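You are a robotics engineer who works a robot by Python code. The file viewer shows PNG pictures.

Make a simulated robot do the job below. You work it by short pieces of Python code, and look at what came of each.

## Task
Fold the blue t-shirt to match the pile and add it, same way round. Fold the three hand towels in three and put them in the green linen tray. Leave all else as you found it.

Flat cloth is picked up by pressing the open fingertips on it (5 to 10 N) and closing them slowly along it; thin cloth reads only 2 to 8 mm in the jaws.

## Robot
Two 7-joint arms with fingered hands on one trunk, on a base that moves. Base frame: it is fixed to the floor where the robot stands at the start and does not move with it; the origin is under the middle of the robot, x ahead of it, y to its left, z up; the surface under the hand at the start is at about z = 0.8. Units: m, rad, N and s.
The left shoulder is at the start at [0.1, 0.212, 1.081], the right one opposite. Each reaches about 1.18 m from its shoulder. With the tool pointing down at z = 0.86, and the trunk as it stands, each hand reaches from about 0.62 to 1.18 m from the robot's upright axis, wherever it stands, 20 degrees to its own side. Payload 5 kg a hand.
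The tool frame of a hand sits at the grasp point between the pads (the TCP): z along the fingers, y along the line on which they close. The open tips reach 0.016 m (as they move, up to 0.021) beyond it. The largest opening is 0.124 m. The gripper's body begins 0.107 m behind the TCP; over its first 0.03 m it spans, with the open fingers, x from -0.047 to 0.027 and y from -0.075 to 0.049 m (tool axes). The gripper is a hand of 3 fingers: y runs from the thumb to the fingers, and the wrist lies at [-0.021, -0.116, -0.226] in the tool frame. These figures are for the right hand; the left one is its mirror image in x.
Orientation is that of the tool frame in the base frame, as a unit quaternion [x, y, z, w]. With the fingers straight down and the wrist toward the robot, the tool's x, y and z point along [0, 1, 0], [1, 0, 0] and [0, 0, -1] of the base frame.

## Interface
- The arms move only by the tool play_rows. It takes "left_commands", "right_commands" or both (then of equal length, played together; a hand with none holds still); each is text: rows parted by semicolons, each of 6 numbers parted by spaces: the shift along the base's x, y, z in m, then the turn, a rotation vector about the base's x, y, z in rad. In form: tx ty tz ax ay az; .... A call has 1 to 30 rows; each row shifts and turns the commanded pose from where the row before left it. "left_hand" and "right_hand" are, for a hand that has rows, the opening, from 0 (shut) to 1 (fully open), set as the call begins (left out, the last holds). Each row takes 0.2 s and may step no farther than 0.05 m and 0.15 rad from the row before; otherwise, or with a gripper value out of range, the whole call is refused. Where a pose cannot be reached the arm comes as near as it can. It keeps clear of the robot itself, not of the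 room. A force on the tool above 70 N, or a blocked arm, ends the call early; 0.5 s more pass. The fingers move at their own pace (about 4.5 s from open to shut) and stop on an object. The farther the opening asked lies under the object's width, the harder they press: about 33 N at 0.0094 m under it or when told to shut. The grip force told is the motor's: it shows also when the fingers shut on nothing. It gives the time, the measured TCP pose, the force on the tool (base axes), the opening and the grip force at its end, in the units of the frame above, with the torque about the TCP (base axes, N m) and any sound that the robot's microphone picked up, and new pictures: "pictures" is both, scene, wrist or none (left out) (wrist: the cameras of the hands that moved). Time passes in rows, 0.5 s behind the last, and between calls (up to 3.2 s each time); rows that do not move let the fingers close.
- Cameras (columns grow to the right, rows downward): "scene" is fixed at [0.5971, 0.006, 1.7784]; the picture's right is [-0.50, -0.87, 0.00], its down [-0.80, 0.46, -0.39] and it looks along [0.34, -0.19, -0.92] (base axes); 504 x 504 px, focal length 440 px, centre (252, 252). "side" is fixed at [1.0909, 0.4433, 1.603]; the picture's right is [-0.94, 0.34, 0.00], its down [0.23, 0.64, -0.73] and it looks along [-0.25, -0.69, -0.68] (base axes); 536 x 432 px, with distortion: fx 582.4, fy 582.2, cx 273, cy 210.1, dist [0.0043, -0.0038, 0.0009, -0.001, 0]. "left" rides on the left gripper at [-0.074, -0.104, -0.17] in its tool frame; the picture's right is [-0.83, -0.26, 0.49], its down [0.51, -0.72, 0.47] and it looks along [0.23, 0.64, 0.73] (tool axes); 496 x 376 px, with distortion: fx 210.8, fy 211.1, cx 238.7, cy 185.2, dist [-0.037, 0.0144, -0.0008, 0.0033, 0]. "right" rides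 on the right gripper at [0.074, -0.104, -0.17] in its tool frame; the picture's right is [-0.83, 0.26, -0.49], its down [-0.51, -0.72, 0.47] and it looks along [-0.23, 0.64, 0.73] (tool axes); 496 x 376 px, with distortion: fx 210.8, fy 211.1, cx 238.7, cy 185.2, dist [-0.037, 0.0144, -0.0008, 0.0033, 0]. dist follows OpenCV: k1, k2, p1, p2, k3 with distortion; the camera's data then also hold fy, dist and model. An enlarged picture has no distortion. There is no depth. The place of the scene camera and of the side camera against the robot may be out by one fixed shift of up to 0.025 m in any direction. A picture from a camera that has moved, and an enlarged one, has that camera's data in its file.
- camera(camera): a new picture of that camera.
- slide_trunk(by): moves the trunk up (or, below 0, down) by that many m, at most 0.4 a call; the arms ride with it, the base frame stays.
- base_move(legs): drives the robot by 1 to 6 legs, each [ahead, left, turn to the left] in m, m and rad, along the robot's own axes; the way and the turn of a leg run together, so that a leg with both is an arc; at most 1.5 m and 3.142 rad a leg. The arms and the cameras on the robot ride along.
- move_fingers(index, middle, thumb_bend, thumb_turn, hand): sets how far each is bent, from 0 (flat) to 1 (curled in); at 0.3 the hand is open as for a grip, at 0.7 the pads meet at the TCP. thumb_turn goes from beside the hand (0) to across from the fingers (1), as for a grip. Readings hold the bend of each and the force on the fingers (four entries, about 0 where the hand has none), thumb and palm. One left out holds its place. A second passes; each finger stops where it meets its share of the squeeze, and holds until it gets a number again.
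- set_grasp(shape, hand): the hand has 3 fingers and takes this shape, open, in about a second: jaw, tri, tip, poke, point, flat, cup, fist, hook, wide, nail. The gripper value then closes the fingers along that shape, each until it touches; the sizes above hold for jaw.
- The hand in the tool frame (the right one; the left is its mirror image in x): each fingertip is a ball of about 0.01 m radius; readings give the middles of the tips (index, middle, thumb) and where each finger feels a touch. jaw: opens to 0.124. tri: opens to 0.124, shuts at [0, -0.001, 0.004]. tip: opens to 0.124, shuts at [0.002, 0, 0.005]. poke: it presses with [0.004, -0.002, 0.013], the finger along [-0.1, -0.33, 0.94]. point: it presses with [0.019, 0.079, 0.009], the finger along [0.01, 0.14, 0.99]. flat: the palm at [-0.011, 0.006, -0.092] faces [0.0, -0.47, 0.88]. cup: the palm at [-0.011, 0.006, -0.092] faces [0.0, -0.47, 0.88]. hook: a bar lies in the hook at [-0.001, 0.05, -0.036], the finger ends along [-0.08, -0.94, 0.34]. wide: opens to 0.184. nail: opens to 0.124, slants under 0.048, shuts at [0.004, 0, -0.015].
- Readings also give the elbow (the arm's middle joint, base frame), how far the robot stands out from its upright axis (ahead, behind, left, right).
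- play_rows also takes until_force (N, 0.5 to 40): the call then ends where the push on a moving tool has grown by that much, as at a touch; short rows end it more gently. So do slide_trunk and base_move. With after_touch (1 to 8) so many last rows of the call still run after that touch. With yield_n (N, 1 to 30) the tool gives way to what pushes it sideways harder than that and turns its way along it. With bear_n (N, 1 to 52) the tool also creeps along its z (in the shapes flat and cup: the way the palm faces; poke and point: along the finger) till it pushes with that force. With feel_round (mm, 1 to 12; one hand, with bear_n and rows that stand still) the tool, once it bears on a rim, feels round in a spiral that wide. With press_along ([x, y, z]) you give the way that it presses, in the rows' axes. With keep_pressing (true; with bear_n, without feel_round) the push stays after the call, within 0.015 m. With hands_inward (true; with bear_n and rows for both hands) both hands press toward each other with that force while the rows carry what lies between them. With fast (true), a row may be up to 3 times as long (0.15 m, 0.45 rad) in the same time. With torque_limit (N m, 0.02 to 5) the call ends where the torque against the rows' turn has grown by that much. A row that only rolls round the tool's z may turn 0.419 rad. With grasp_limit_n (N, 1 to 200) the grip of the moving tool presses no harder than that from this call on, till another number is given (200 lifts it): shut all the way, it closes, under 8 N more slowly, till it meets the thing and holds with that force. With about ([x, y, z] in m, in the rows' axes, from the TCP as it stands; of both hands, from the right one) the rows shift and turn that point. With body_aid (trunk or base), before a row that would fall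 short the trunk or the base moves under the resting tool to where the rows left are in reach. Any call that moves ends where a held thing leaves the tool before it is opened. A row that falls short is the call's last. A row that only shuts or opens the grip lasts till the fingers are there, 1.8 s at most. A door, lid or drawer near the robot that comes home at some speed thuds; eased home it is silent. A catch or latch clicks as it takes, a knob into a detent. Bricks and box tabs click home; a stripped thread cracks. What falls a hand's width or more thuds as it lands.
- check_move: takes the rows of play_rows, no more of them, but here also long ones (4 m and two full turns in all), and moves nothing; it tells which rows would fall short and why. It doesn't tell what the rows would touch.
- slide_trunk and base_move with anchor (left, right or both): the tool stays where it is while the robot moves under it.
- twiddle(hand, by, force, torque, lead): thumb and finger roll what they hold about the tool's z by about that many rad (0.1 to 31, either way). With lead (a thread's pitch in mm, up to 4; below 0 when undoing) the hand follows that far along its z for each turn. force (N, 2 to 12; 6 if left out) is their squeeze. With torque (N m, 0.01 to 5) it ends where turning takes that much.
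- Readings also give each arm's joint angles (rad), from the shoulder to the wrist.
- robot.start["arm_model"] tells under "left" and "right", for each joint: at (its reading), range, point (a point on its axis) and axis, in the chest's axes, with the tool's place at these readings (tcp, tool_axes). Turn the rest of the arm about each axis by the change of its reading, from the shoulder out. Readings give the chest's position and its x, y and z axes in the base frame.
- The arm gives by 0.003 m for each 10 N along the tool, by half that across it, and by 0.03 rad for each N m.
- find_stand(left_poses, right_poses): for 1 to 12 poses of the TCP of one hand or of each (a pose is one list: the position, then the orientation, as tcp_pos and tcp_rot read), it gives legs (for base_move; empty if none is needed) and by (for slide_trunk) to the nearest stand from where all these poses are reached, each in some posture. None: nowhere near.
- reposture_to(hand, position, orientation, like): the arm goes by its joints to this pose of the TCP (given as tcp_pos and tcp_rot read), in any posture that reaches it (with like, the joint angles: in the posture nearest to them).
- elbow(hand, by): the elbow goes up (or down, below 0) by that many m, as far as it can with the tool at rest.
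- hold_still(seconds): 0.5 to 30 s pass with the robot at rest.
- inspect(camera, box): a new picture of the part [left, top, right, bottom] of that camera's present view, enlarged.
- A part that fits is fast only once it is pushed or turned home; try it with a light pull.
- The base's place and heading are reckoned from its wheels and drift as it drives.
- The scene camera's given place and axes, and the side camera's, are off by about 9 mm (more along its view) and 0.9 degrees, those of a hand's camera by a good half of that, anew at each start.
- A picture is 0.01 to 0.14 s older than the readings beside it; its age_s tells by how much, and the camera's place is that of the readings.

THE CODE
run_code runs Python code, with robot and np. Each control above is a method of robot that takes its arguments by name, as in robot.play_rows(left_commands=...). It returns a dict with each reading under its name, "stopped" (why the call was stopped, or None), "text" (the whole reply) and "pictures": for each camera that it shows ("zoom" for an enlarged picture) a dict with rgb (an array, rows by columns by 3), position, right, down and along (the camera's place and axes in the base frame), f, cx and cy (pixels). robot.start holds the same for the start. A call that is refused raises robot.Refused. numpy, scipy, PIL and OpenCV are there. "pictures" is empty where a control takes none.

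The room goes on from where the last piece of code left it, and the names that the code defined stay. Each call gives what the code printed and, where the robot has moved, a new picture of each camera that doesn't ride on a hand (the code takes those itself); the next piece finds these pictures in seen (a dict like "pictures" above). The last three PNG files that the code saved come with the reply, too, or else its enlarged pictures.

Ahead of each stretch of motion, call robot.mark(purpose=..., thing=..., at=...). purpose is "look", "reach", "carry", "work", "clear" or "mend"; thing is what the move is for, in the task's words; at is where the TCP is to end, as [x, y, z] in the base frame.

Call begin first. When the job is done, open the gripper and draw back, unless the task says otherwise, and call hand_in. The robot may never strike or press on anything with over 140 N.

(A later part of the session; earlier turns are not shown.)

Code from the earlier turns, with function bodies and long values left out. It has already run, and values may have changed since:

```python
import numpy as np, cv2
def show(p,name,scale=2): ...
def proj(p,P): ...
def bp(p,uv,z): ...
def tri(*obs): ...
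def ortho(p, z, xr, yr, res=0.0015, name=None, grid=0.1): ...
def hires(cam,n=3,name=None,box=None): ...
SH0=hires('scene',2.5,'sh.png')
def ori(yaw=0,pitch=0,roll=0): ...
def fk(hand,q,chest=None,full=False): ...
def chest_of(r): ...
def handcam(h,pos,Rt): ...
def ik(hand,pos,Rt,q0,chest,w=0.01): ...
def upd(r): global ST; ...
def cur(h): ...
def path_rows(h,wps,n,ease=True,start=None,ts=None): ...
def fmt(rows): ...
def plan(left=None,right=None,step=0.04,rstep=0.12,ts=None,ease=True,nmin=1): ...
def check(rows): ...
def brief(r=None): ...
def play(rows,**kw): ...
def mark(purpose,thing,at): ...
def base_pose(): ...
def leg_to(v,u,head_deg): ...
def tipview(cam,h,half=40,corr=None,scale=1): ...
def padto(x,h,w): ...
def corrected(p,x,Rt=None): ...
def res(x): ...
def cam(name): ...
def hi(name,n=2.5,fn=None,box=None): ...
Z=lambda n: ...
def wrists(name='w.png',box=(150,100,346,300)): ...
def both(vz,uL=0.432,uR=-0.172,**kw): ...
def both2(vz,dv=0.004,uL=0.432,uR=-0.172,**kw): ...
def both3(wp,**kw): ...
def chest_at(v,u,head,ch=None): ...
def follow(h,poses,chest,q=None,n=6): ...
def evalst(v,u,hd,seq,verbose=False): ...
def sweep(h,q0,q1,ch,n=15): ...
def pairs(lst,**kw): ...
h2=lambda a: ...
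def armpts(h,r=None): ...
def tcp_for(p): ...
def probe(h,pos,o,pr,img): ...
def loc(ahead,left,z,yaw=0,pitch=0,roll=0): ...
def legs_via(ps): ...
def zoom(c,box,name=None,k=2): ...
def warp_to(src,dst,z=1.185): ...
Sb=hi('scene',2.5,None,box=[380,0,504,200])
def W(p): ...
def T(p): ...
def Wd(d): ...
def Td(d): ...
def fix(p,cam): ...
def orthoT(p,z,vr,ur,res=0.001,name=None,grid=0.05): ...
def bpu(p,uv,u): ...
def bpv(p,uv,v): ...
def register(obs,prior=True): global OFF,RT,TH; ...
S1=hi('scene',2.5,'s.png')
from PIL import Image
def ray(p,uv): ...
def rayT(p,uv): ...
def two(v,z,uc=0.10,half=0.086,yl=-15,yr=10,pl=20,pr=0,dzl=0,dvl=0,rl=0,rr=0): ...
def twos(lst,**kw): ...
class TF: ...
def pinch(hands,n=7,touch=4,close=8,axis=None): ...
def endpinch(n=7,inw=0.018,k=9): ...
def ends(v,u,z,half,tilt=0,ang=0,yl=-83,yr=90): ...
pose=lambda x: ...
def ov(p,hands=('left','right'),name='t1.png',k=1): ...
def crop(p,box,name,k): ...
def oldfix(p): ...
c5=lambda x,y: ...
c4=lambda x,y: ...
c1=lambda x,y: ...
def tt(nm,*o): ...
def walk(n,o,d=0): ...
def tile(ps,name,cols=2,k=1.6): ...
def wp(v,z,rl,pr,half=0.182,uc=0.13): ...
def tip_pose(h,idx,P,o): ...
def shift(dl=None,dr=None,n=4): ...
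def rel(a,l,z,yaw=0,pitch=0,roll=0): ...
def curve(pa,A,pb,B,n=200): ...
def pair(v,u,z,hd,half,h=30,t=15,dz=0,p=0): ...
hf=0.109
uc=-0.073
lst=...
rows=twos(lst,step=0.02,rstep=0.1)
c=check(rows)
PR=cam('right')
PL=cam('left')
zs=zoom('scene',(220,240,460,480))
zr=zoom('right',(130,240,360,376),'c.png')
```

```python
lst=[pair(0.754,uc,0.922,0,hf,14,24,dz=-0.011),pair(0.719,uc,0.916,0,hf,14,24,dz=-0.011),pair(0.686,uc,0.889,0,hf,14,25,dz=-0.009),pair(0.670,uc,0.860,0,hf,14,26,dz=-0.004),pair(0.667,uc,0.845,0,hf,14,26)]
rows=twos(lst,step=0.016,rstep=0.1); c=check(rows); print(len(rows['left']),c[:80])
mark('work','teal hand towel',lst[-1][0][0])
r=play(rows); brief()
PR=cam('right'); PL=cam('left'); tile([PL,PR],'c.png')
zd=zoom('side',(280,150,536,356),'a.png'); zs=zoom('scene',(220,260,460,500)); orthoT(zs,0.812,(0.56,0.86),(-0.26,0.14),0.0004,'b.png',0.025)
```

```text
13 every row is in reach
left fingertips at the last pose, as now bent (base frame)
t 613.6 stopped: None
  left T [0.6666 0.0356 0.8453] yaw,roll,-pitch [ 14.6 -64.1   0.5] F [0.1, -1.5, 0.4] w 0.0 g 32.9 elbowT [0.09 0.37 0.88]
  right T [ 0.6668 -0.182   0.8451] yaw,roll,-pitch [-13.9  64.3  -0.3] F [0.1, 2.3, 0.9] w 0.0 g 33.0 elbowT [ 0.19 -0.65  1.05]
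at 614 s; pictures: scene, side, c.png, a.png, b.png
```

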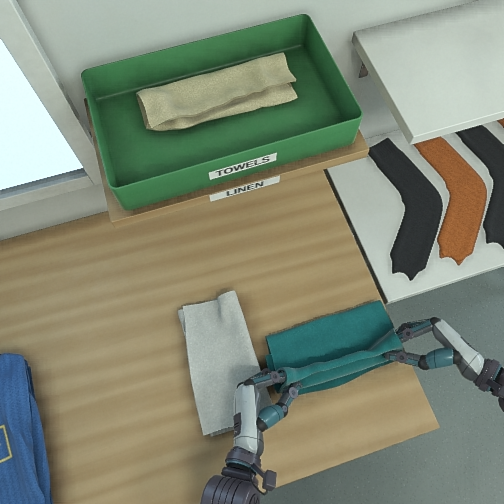

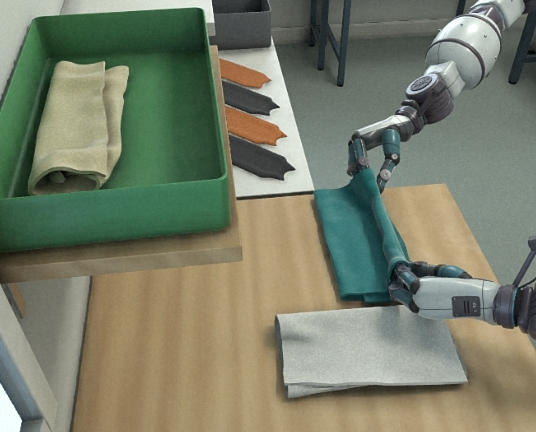

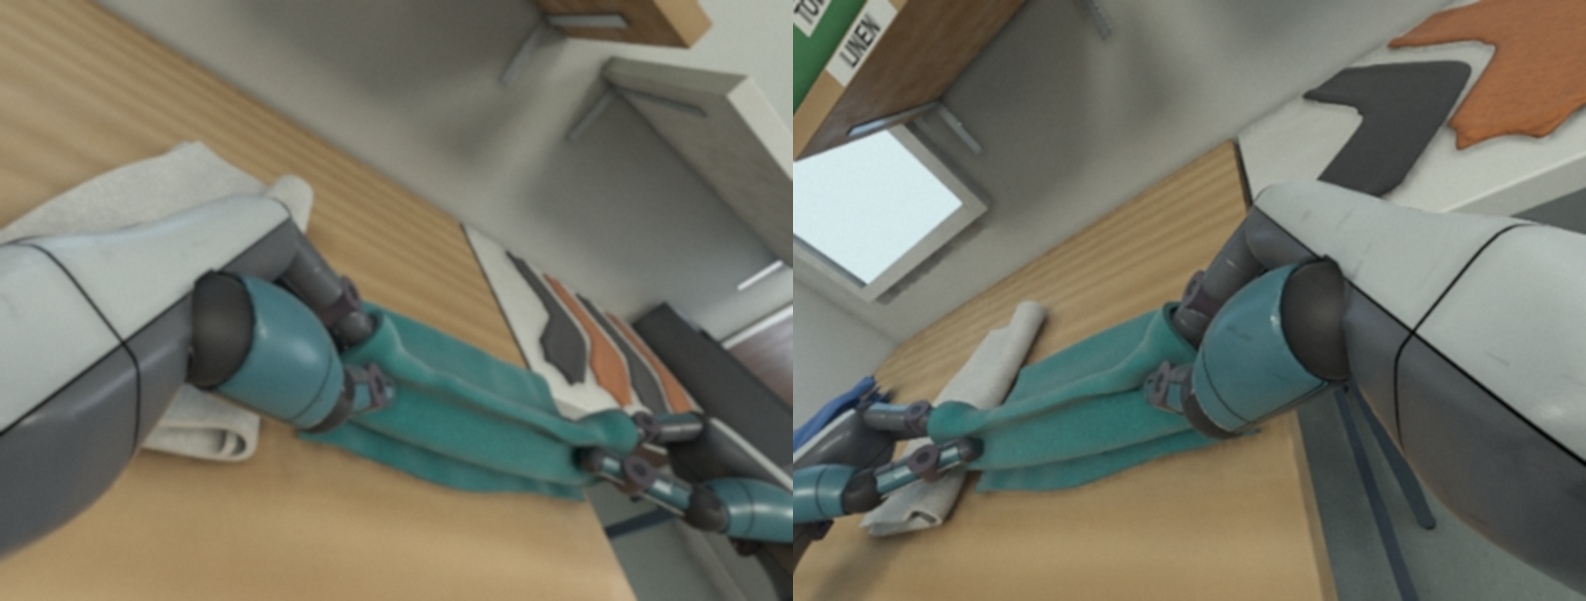

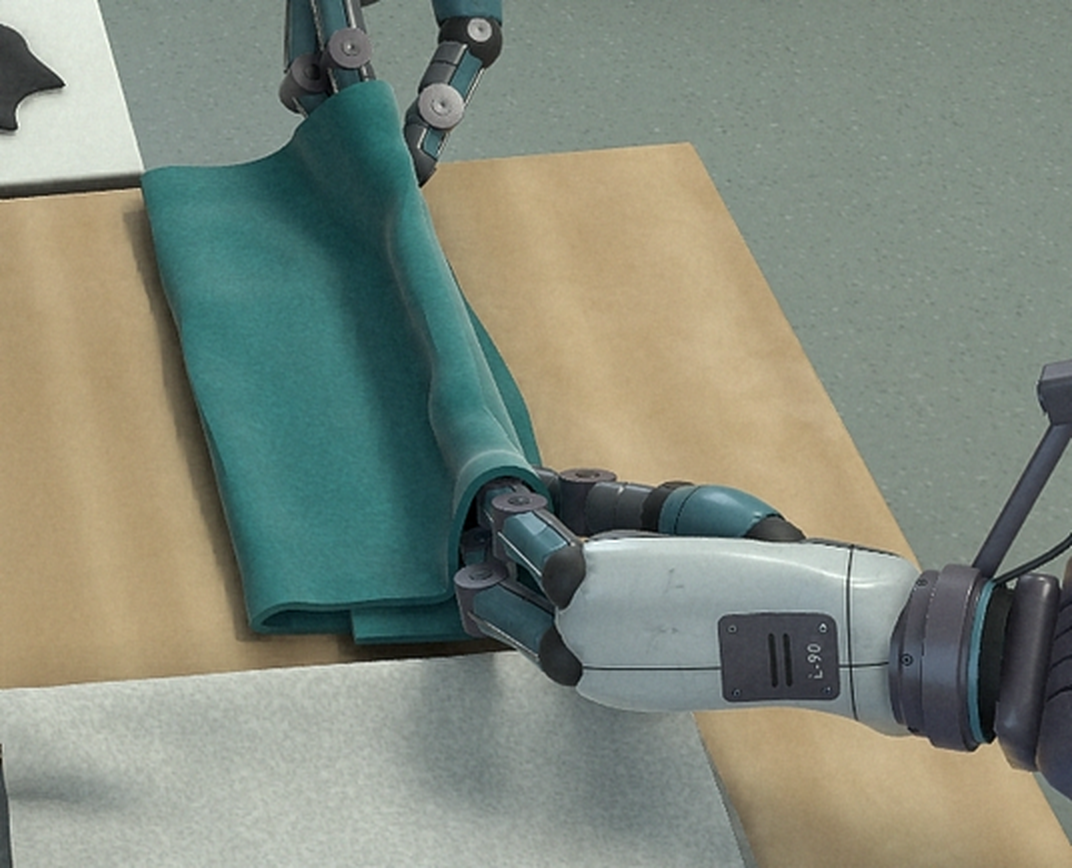

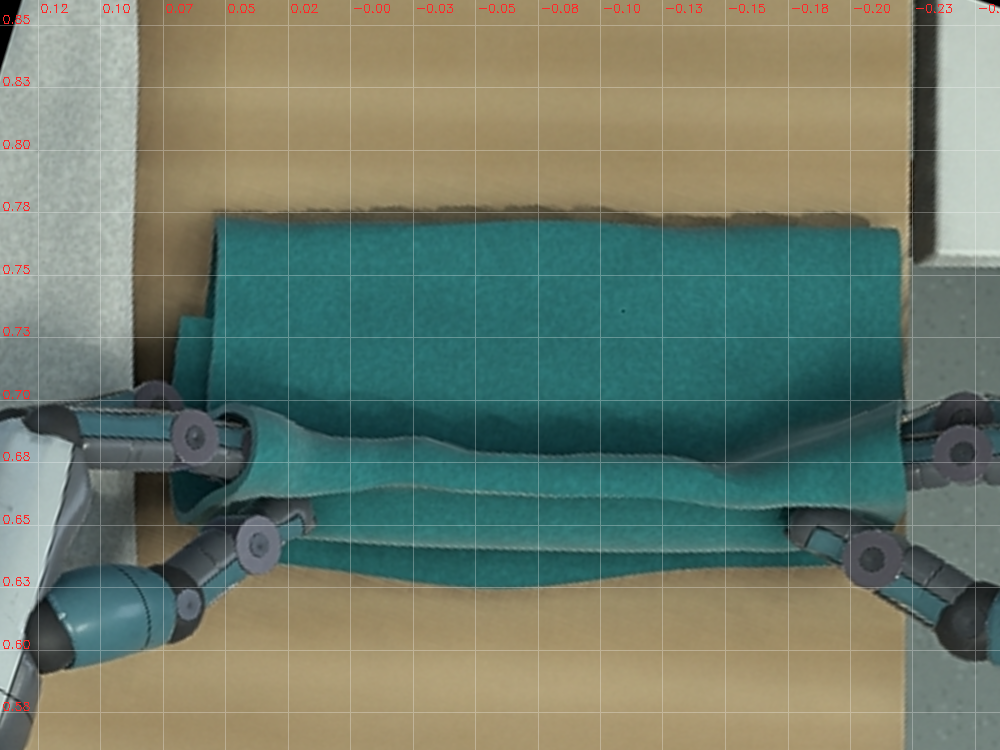

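```python
mark('clear','teal hand towel',W([0.62,0.09,0.88]))
rows=shift([-0.042,0,-0.004],[-0.042,0,-0.004],6)
rows={h:np.vstack([Z(1),x]) for h,x in rows.items()}
r=play(rows,left_hand=0.27,right_hand=0.27)
lst=[pair(0.619,uc,0.85,0,hf+0.03,14,26),pair(0.617,uc,0.885,0,hf+0.058,14,28)]
r=play(twos(lst,step=0.018)); brief()
PR=cam('right'); PL=cam('left'); tile([PL,PR],'c.png')
zd=zoom('side',(280,150,536,356),'a.png'); zs=zoom('scene',(220,260,460,500)); orthoT(zs,0.812,(0.56,0.86),(-0.26,0.14),0.0004,'b.png',0.025)
```

```text
t 618.3 stopped: None
  left T [0.6166 0.0944 0.8846] yaw,roll,-pitch [ 13.8 -62.2  -0.4] F [0.1, 1.2, 0.6] w 0.0346 g 0.1 elbowT [0.05 0.43 0.91]
  right T [ 0.6167 -0.2407  0.8846] yaw,roll,-pitch [-14.   62.3   0.2] F [-0.8, 0.0, 0.8] w 0.0331 g 0.1 elbowT [ 0.14 -0.7   1.11]
at 618 s; pictures: scene, side, c.png, a.png, b.png
```

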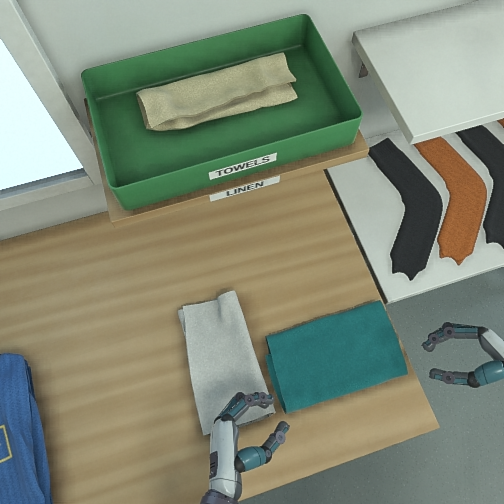

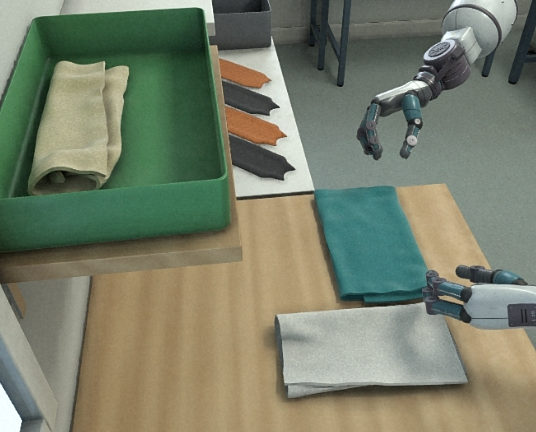

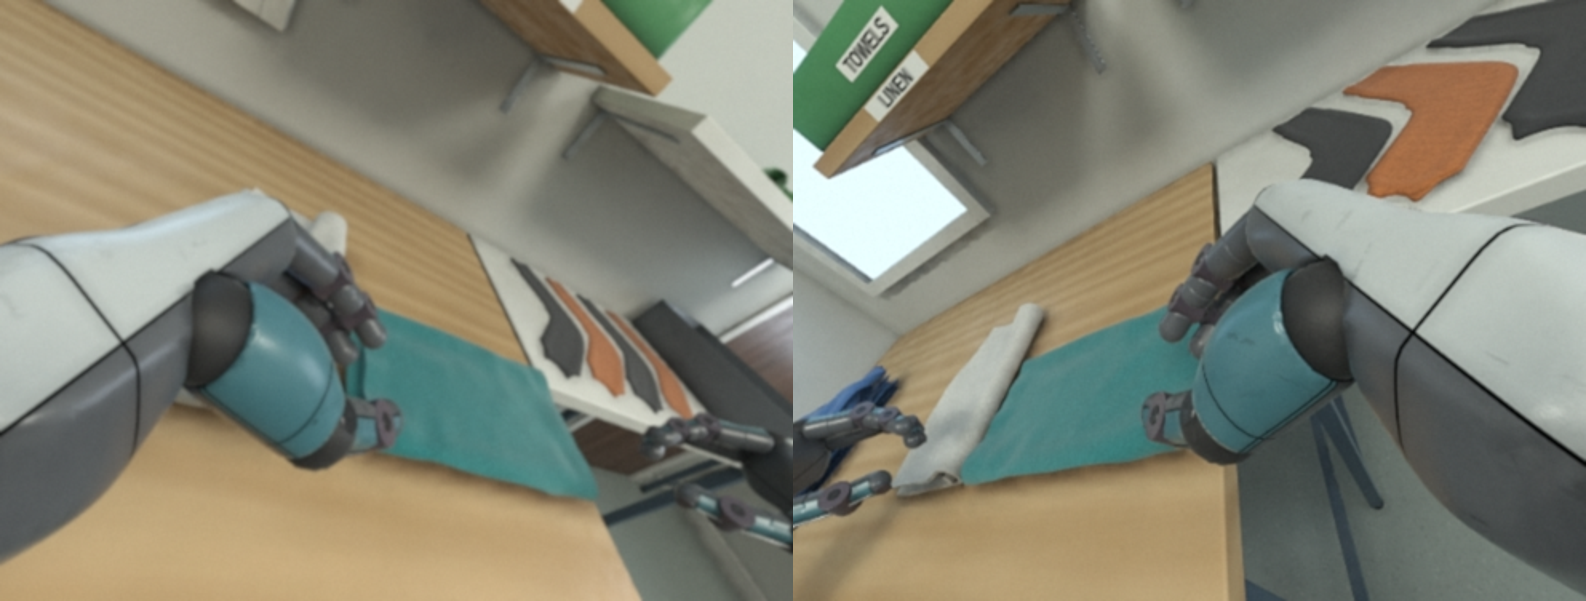

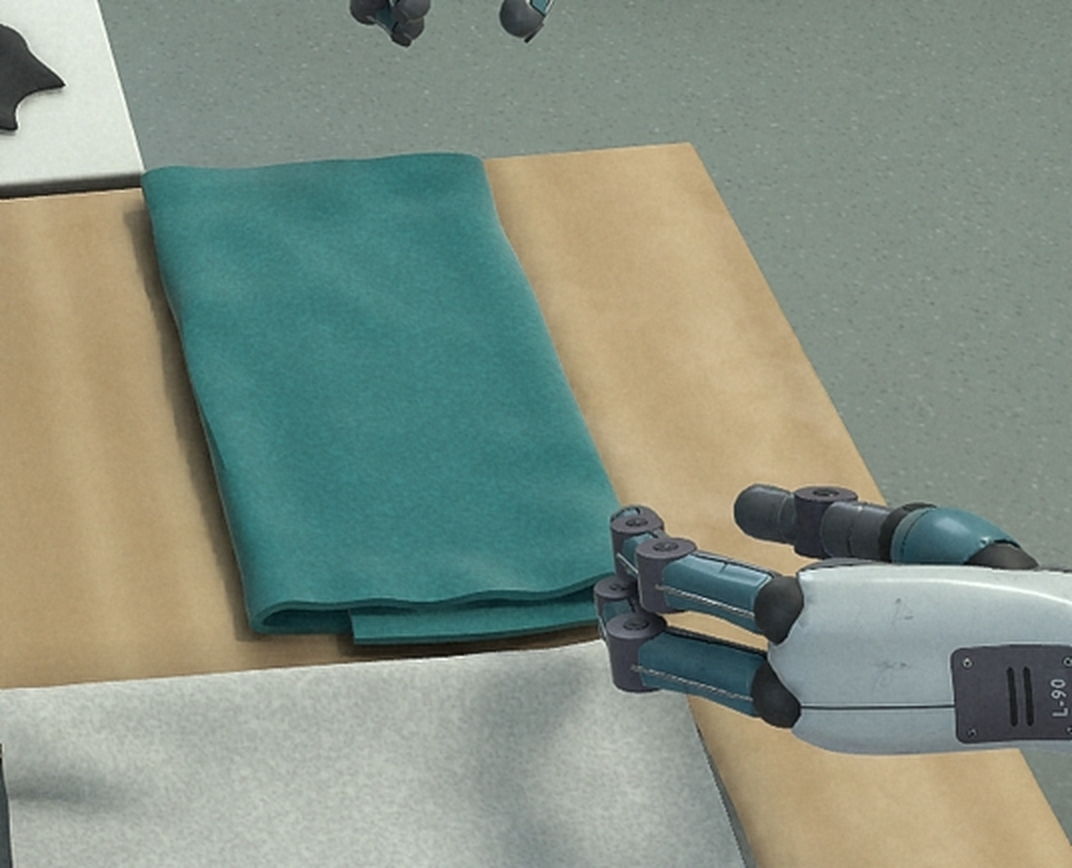

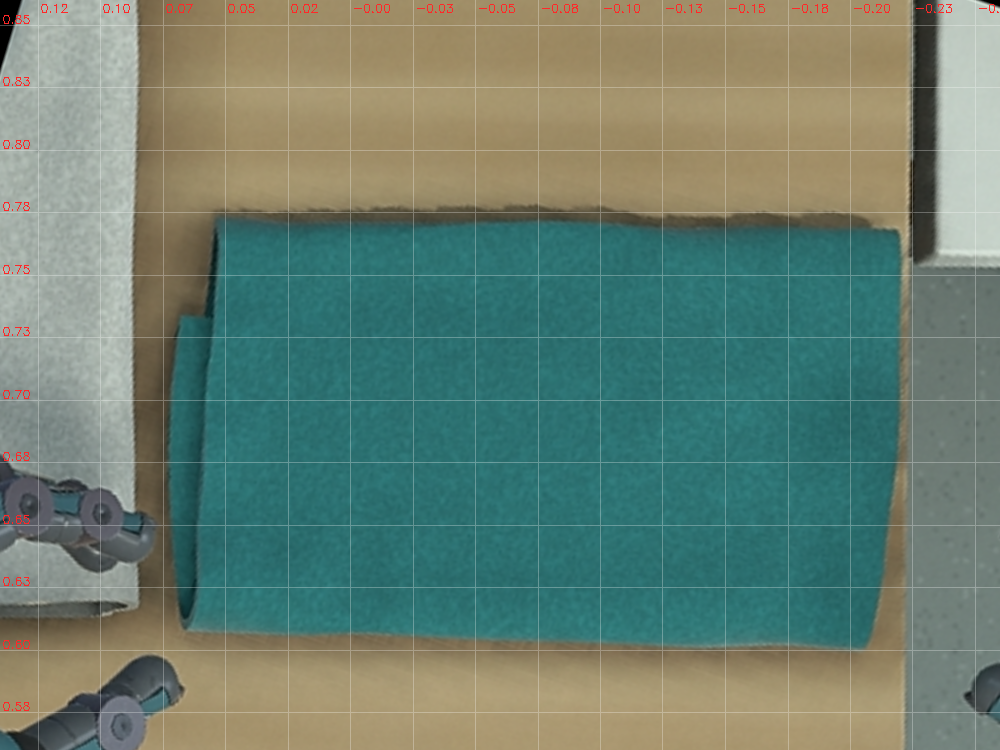

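```python
import os
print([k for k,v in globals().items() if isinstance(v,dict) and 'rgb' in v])
for k in('SH0','Sb','S1'):
    p=globals()[k]; print(k,p['rgb'].shape,T(p['position']).round(3))
show(SH0,'a.png',1 if SH0['rgb'].shape[1]>700 else 2); show(Sb,'b.png',1 if Sb['rgb'].shape[1]>700 else 2); show(S1,'c.png',1 if S1['rgb'].shape[1]>700 else 2)
fs=sorted(os.listdir('.')); print(len(fs),fs[:10],fs[-30:])
```

```text
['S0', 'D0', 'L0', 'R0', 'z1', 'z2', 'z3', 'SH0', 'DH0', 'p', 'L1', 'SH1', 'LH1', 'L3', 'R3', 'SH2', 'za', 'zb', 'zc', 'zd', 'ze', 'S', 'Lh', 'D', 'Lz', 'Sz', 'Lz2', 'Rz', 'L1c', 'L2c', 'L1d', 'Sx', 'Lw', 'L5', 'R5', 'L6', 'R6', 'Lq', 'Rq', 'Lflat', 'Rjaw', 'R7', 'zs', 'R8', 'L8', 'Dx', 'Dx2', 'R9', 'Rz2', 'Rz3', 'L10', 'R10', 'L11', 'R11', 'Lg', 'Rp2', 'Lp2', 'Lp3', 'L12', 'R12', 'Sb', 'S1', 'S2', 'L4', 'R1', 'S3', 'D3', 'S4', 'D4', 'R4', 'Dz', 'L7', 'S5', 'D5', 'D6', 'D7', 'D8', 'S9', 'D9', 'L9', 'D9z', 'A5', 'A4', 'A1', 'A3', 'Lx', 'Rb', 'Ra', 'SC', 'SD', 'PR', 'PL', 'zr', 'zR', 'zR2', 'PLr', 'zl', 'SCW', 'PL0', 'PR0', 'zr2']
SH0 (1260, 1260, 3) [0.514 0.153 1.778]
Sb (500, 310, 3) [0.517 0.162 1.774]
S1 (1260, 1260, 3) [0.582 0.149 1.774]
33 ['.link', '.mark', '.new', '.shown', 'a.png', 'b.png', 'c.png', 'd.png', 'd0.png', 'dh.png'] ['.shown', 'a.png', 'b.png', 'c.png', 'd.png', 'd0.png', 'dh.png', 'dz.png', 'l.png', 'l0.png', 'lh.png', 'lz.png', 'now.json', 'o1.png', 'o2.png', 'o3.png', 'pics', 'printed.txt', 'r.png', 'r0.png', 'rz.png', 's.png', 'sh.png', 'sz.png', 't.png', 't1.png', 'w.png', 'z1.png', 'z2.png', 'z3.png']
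at 618 s; pictures: a.png, b.png, c.png
```

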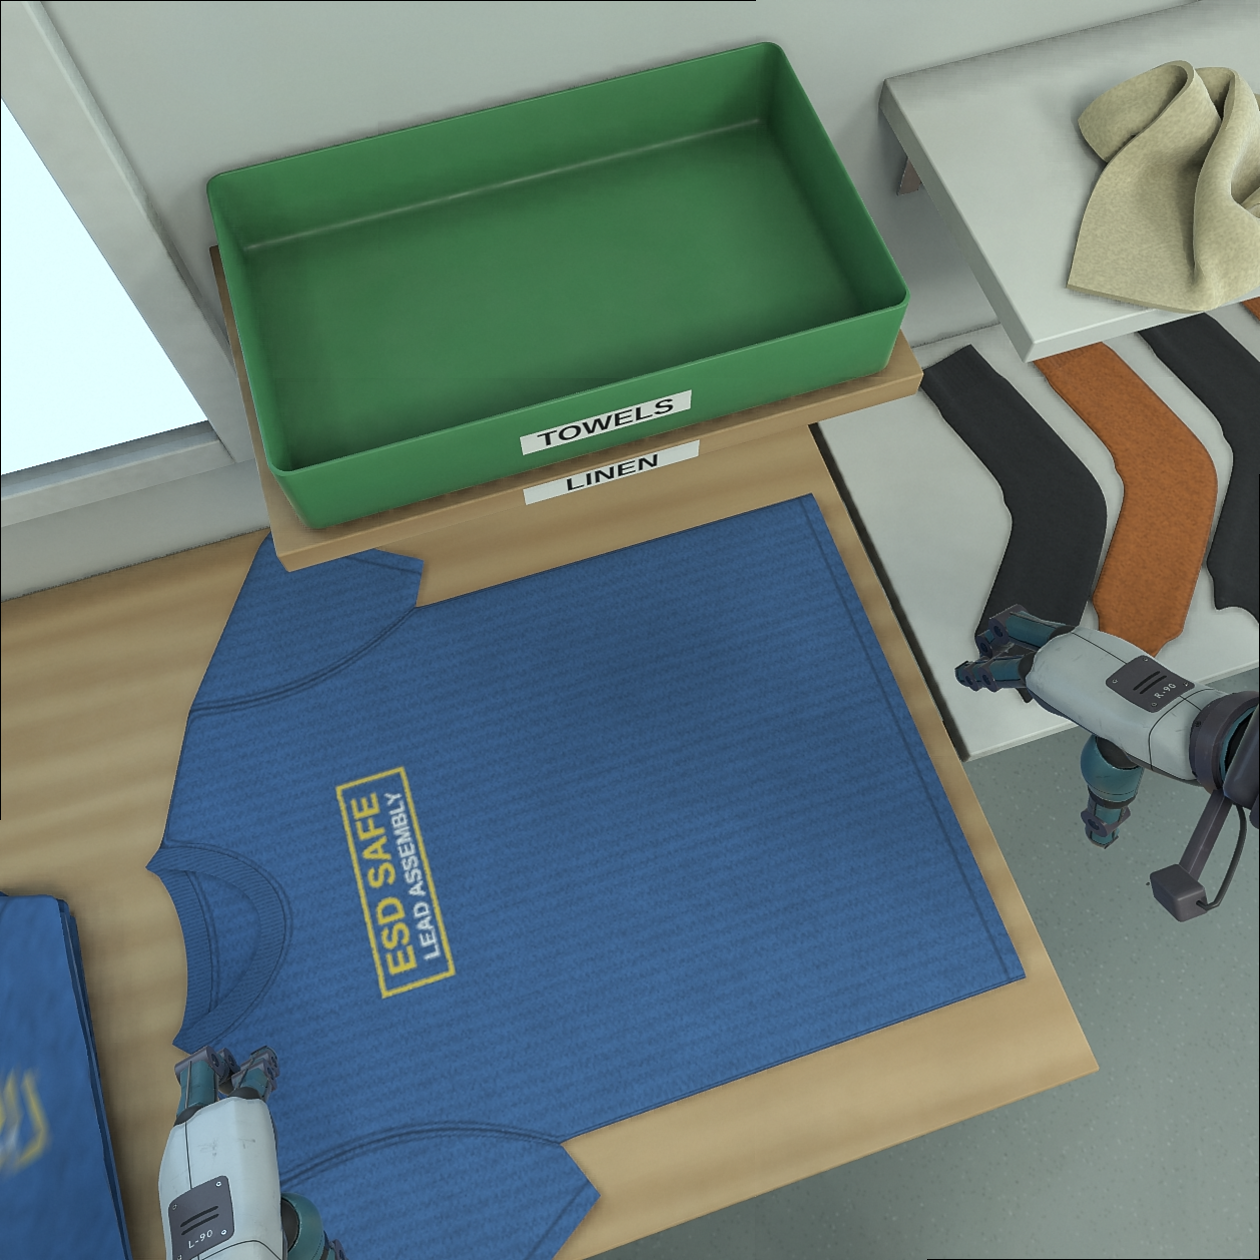

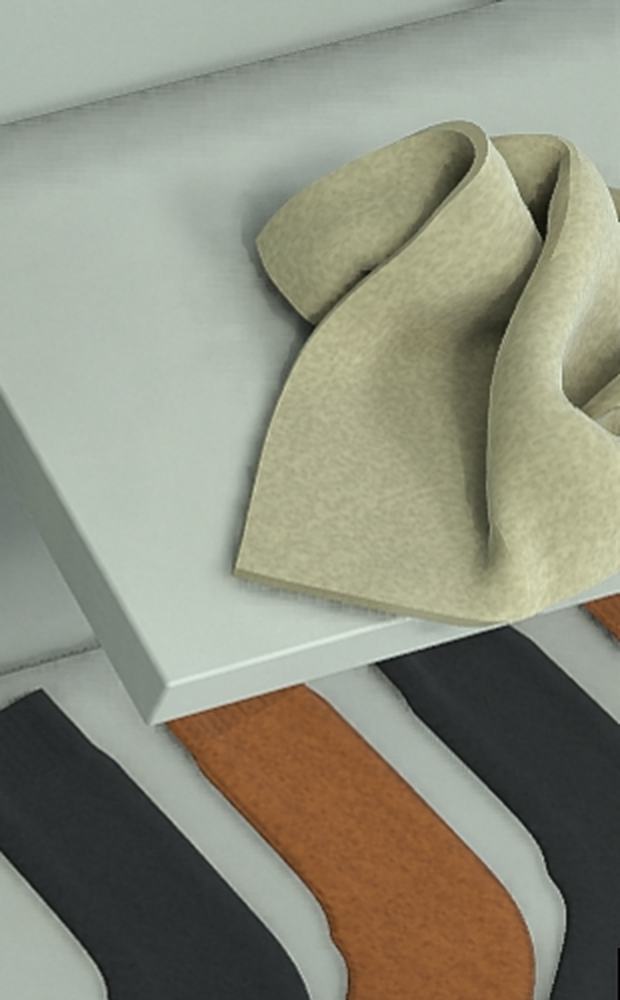

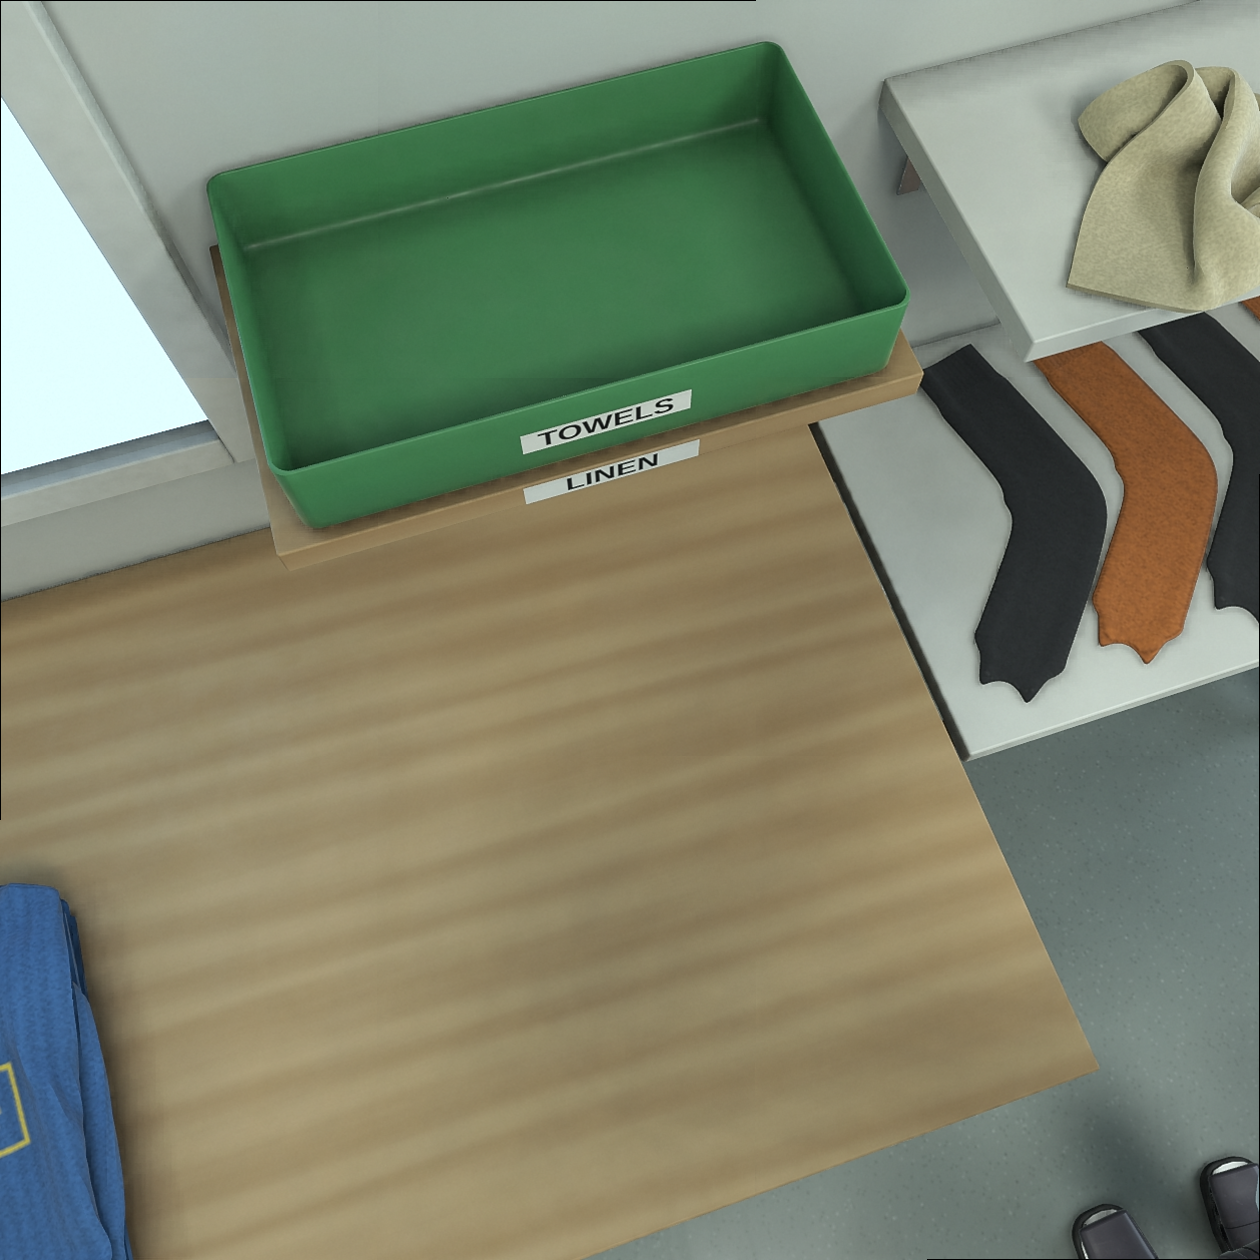

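```python
def sheet(names,fn,cols=4,w=400):
    ims=[]
    for k in names:
        im=Image.fromarray(globals()[k]['rgb']) if isinstance(k,str) and k in globals() else Image.open(k).convert('RGB')
        s=w/max(im.size); im=im.resize((int(im.width*s),int(im.height*s)),Image.LANCZOS)
        c=np.zeros((w,w,3),np.uint8); a=np.array(im); c[:a.shape[0],:a.shape[1]]=a
        cv2.putText(c,os.path.basename(k),(4,18),0,0.6,(255,0,0),2); ims.append(c)
    while len(ims)%cols: ims.append(np.zeros_like(ims[0]))
    Image.fromarray(np.vstack([np.hstack(ims[i:i+cols]) for i in range(0,len(ims),cols)])).save(fn)
sheet(['L10','R10','L11','R11','Lg','Rp2','Lp2','Lp3','L12','R12','Rz2','Rz3'],'a.png')
sheet(['S2','L4','R1','S3','D3','S4','D4','R4','Dz','L7','S5','D5'],'b.png')
sheet(['D6','D7','D8','S9','D9','L9','D9z','A5','A4','A1','A3','Lx'],'c.png')
```

```text
at 618 s; pictures: a.png, b.png, c.png
```

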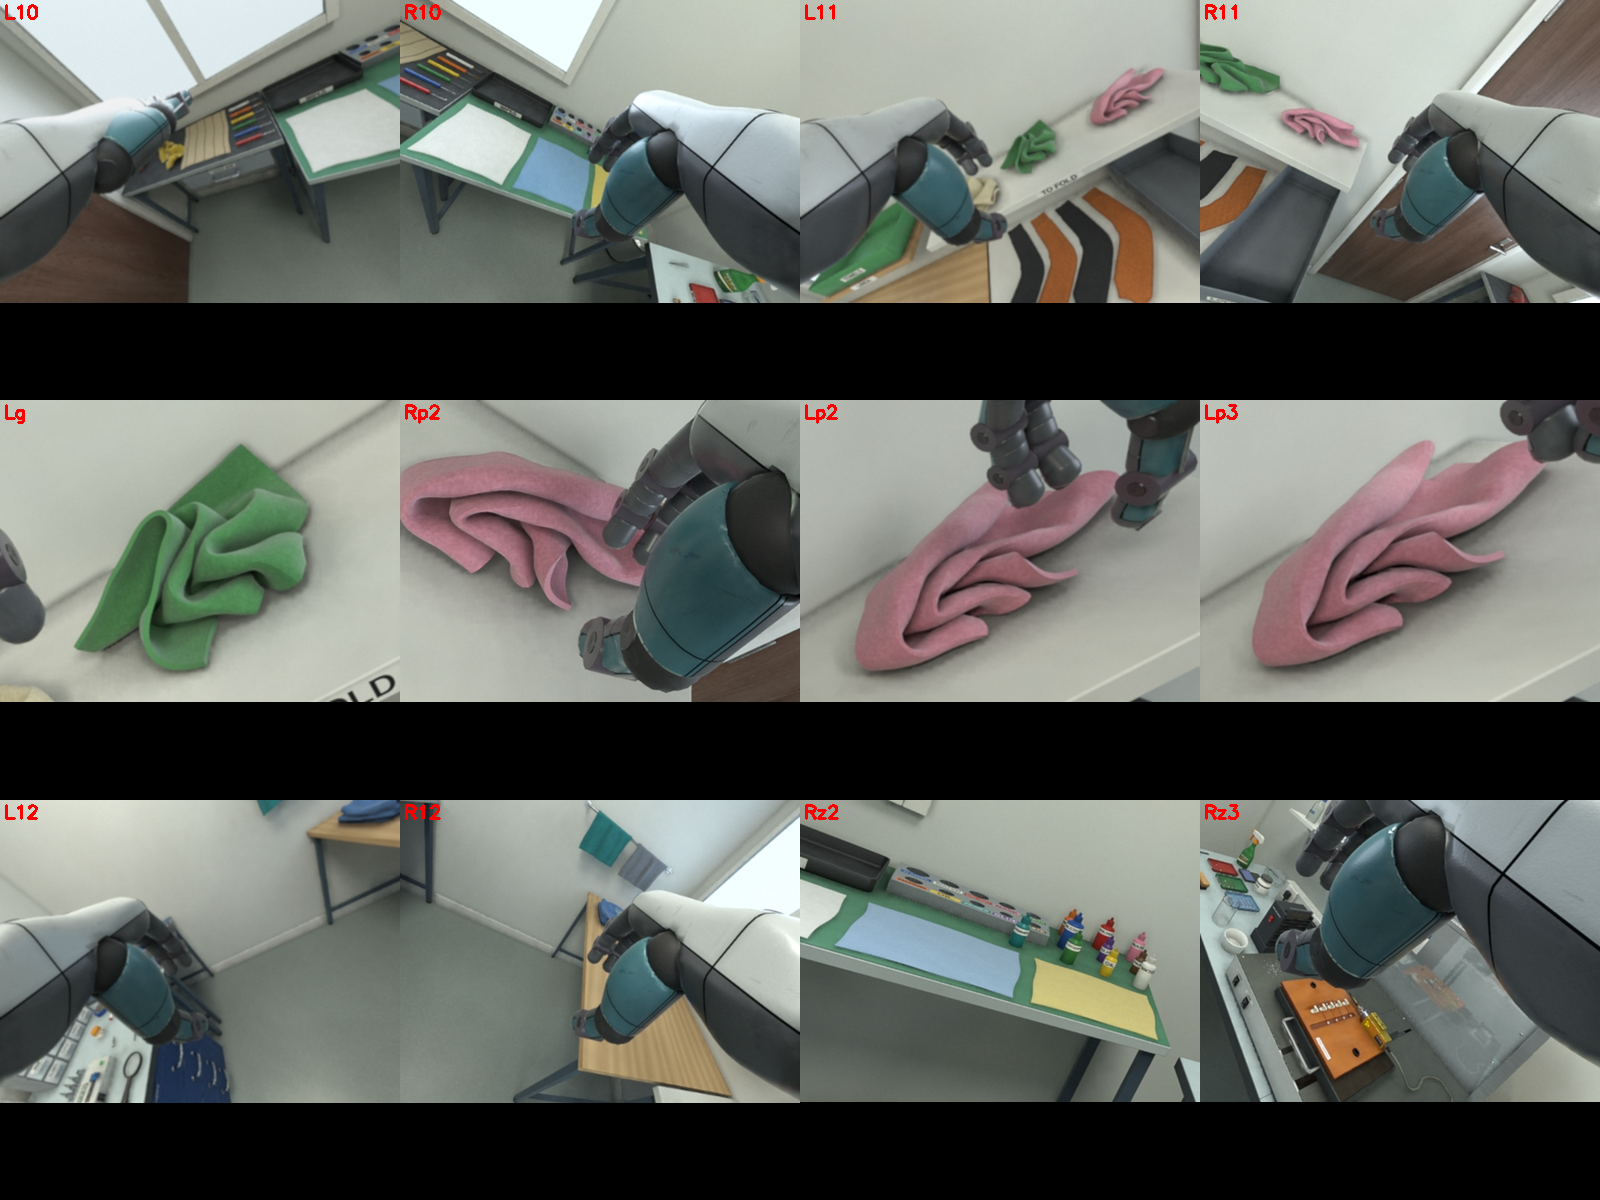

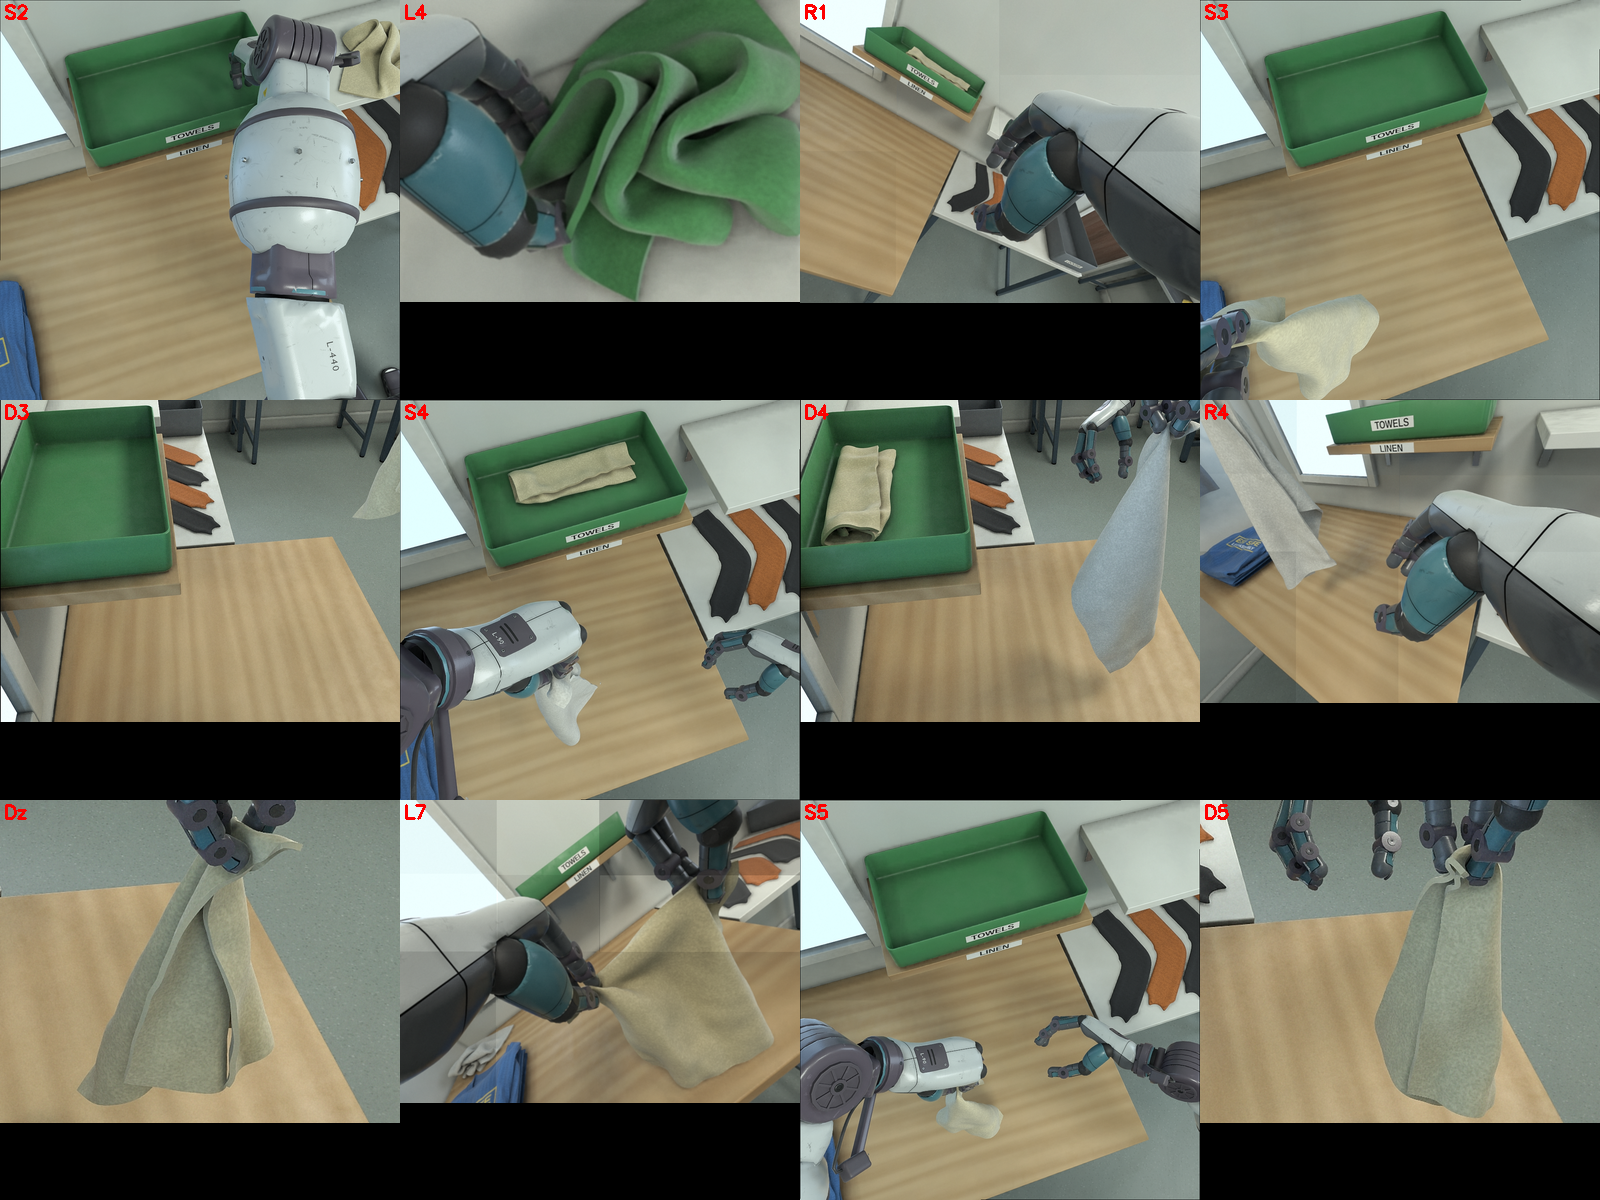

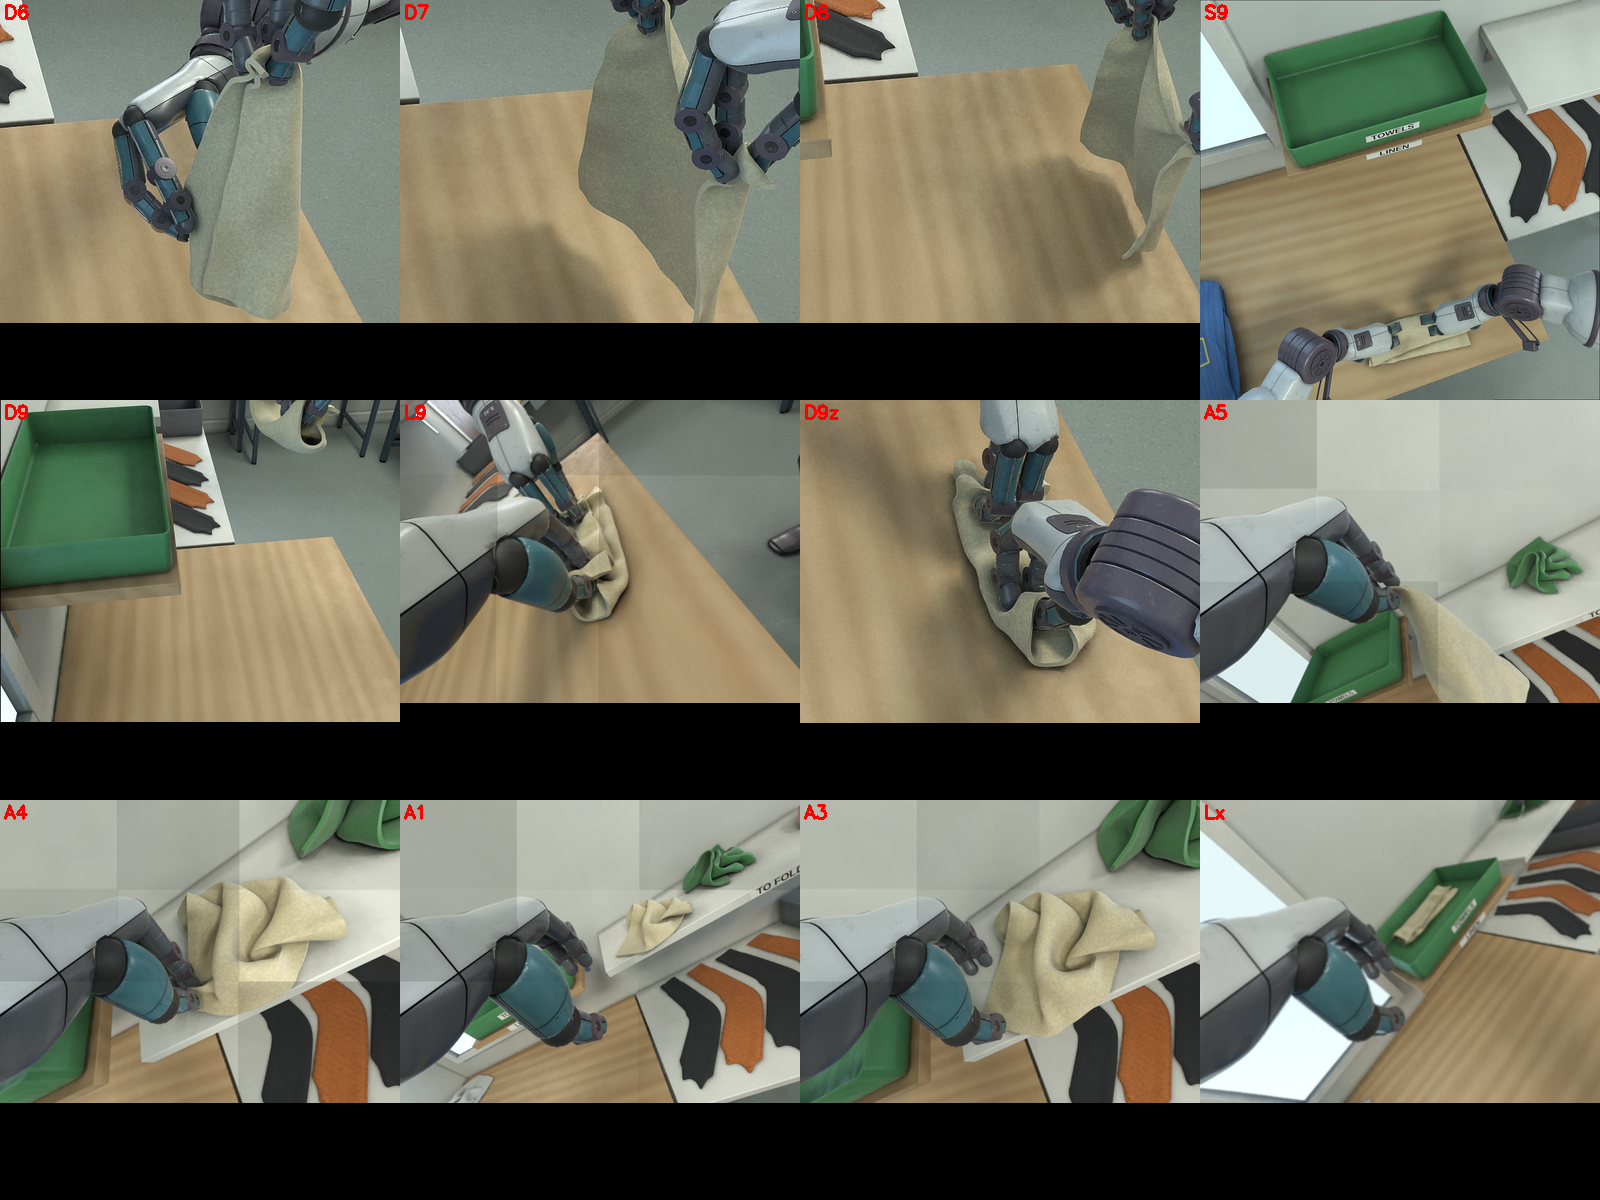

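```python
fs=sorted(f for f in os.listdir('pics') if f.endswith('.png')); print(len(fs),fs[:5],fs[-5:])
sc=[f for f in fs if 'scene' in f]; sc.sort(key=lambda f:int(f.split('_')[0])); print(len(sc))
# scene pictures in which the beige cloth has left the shelf and is not yet in the tray
def beige(a,box):
    x=a[box[1]:box[3],box[0]:box[2]].reshape(-1,3).astype(float).mean(0); return x
sel=[]
for f in sc:
    a=np.array(Image.open('pics/'+f).convert('RGB'))
    s=beige(a,(455,70,470,90)); t=beige(a,(200,85,230,95))
    on_shelf=(s[0]-s[2]>20); in_tray=(t[0]>130 and t[0]-t[2]>15)
    if not on_shelf and not in_tray: sel.append(f)
print(len(sel),[int(f.split('_')[0]) for f in sel])
```

```text
2023 ['000_left.png', '000_right.png', '000_scene.png', '000_side.png', '001_scene.png'] ['995_zoom.png', '996_scene.png', '996_side.png', '997_zoom.png', '998_zoom.png']
238
54 [580, 582, 584, 606, 607, 608, 638, 639, 659, 672, 674, 704, 717, 720, 741, 747, 751, 753, 776, 791, 815, 818, 848, 862, 883, 886, 907, 911, 922, 945, 970, 996, 1011, 1025, 1035, 1048, 1050, 1052, 1083, 1098, 1108, 1110, 1124, 1138, 1154, 1164, 1189, 1190, 1201, 1210, 1233, 1234, 1235, 1255]
at 618 s; pictures: none, as the robot has not moved
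```

```python
sheet(['pics/'+f for f in sel[:20]],'a.png',5,320); sheet(['pics/'+f for f in sel[20:40]],'b.png',5,320); sheet(['pics/'+f for f in sel[40:]],'c.png',5,320)
```

```text
at 618 s; pictures: a.png, b.png, c.png
```

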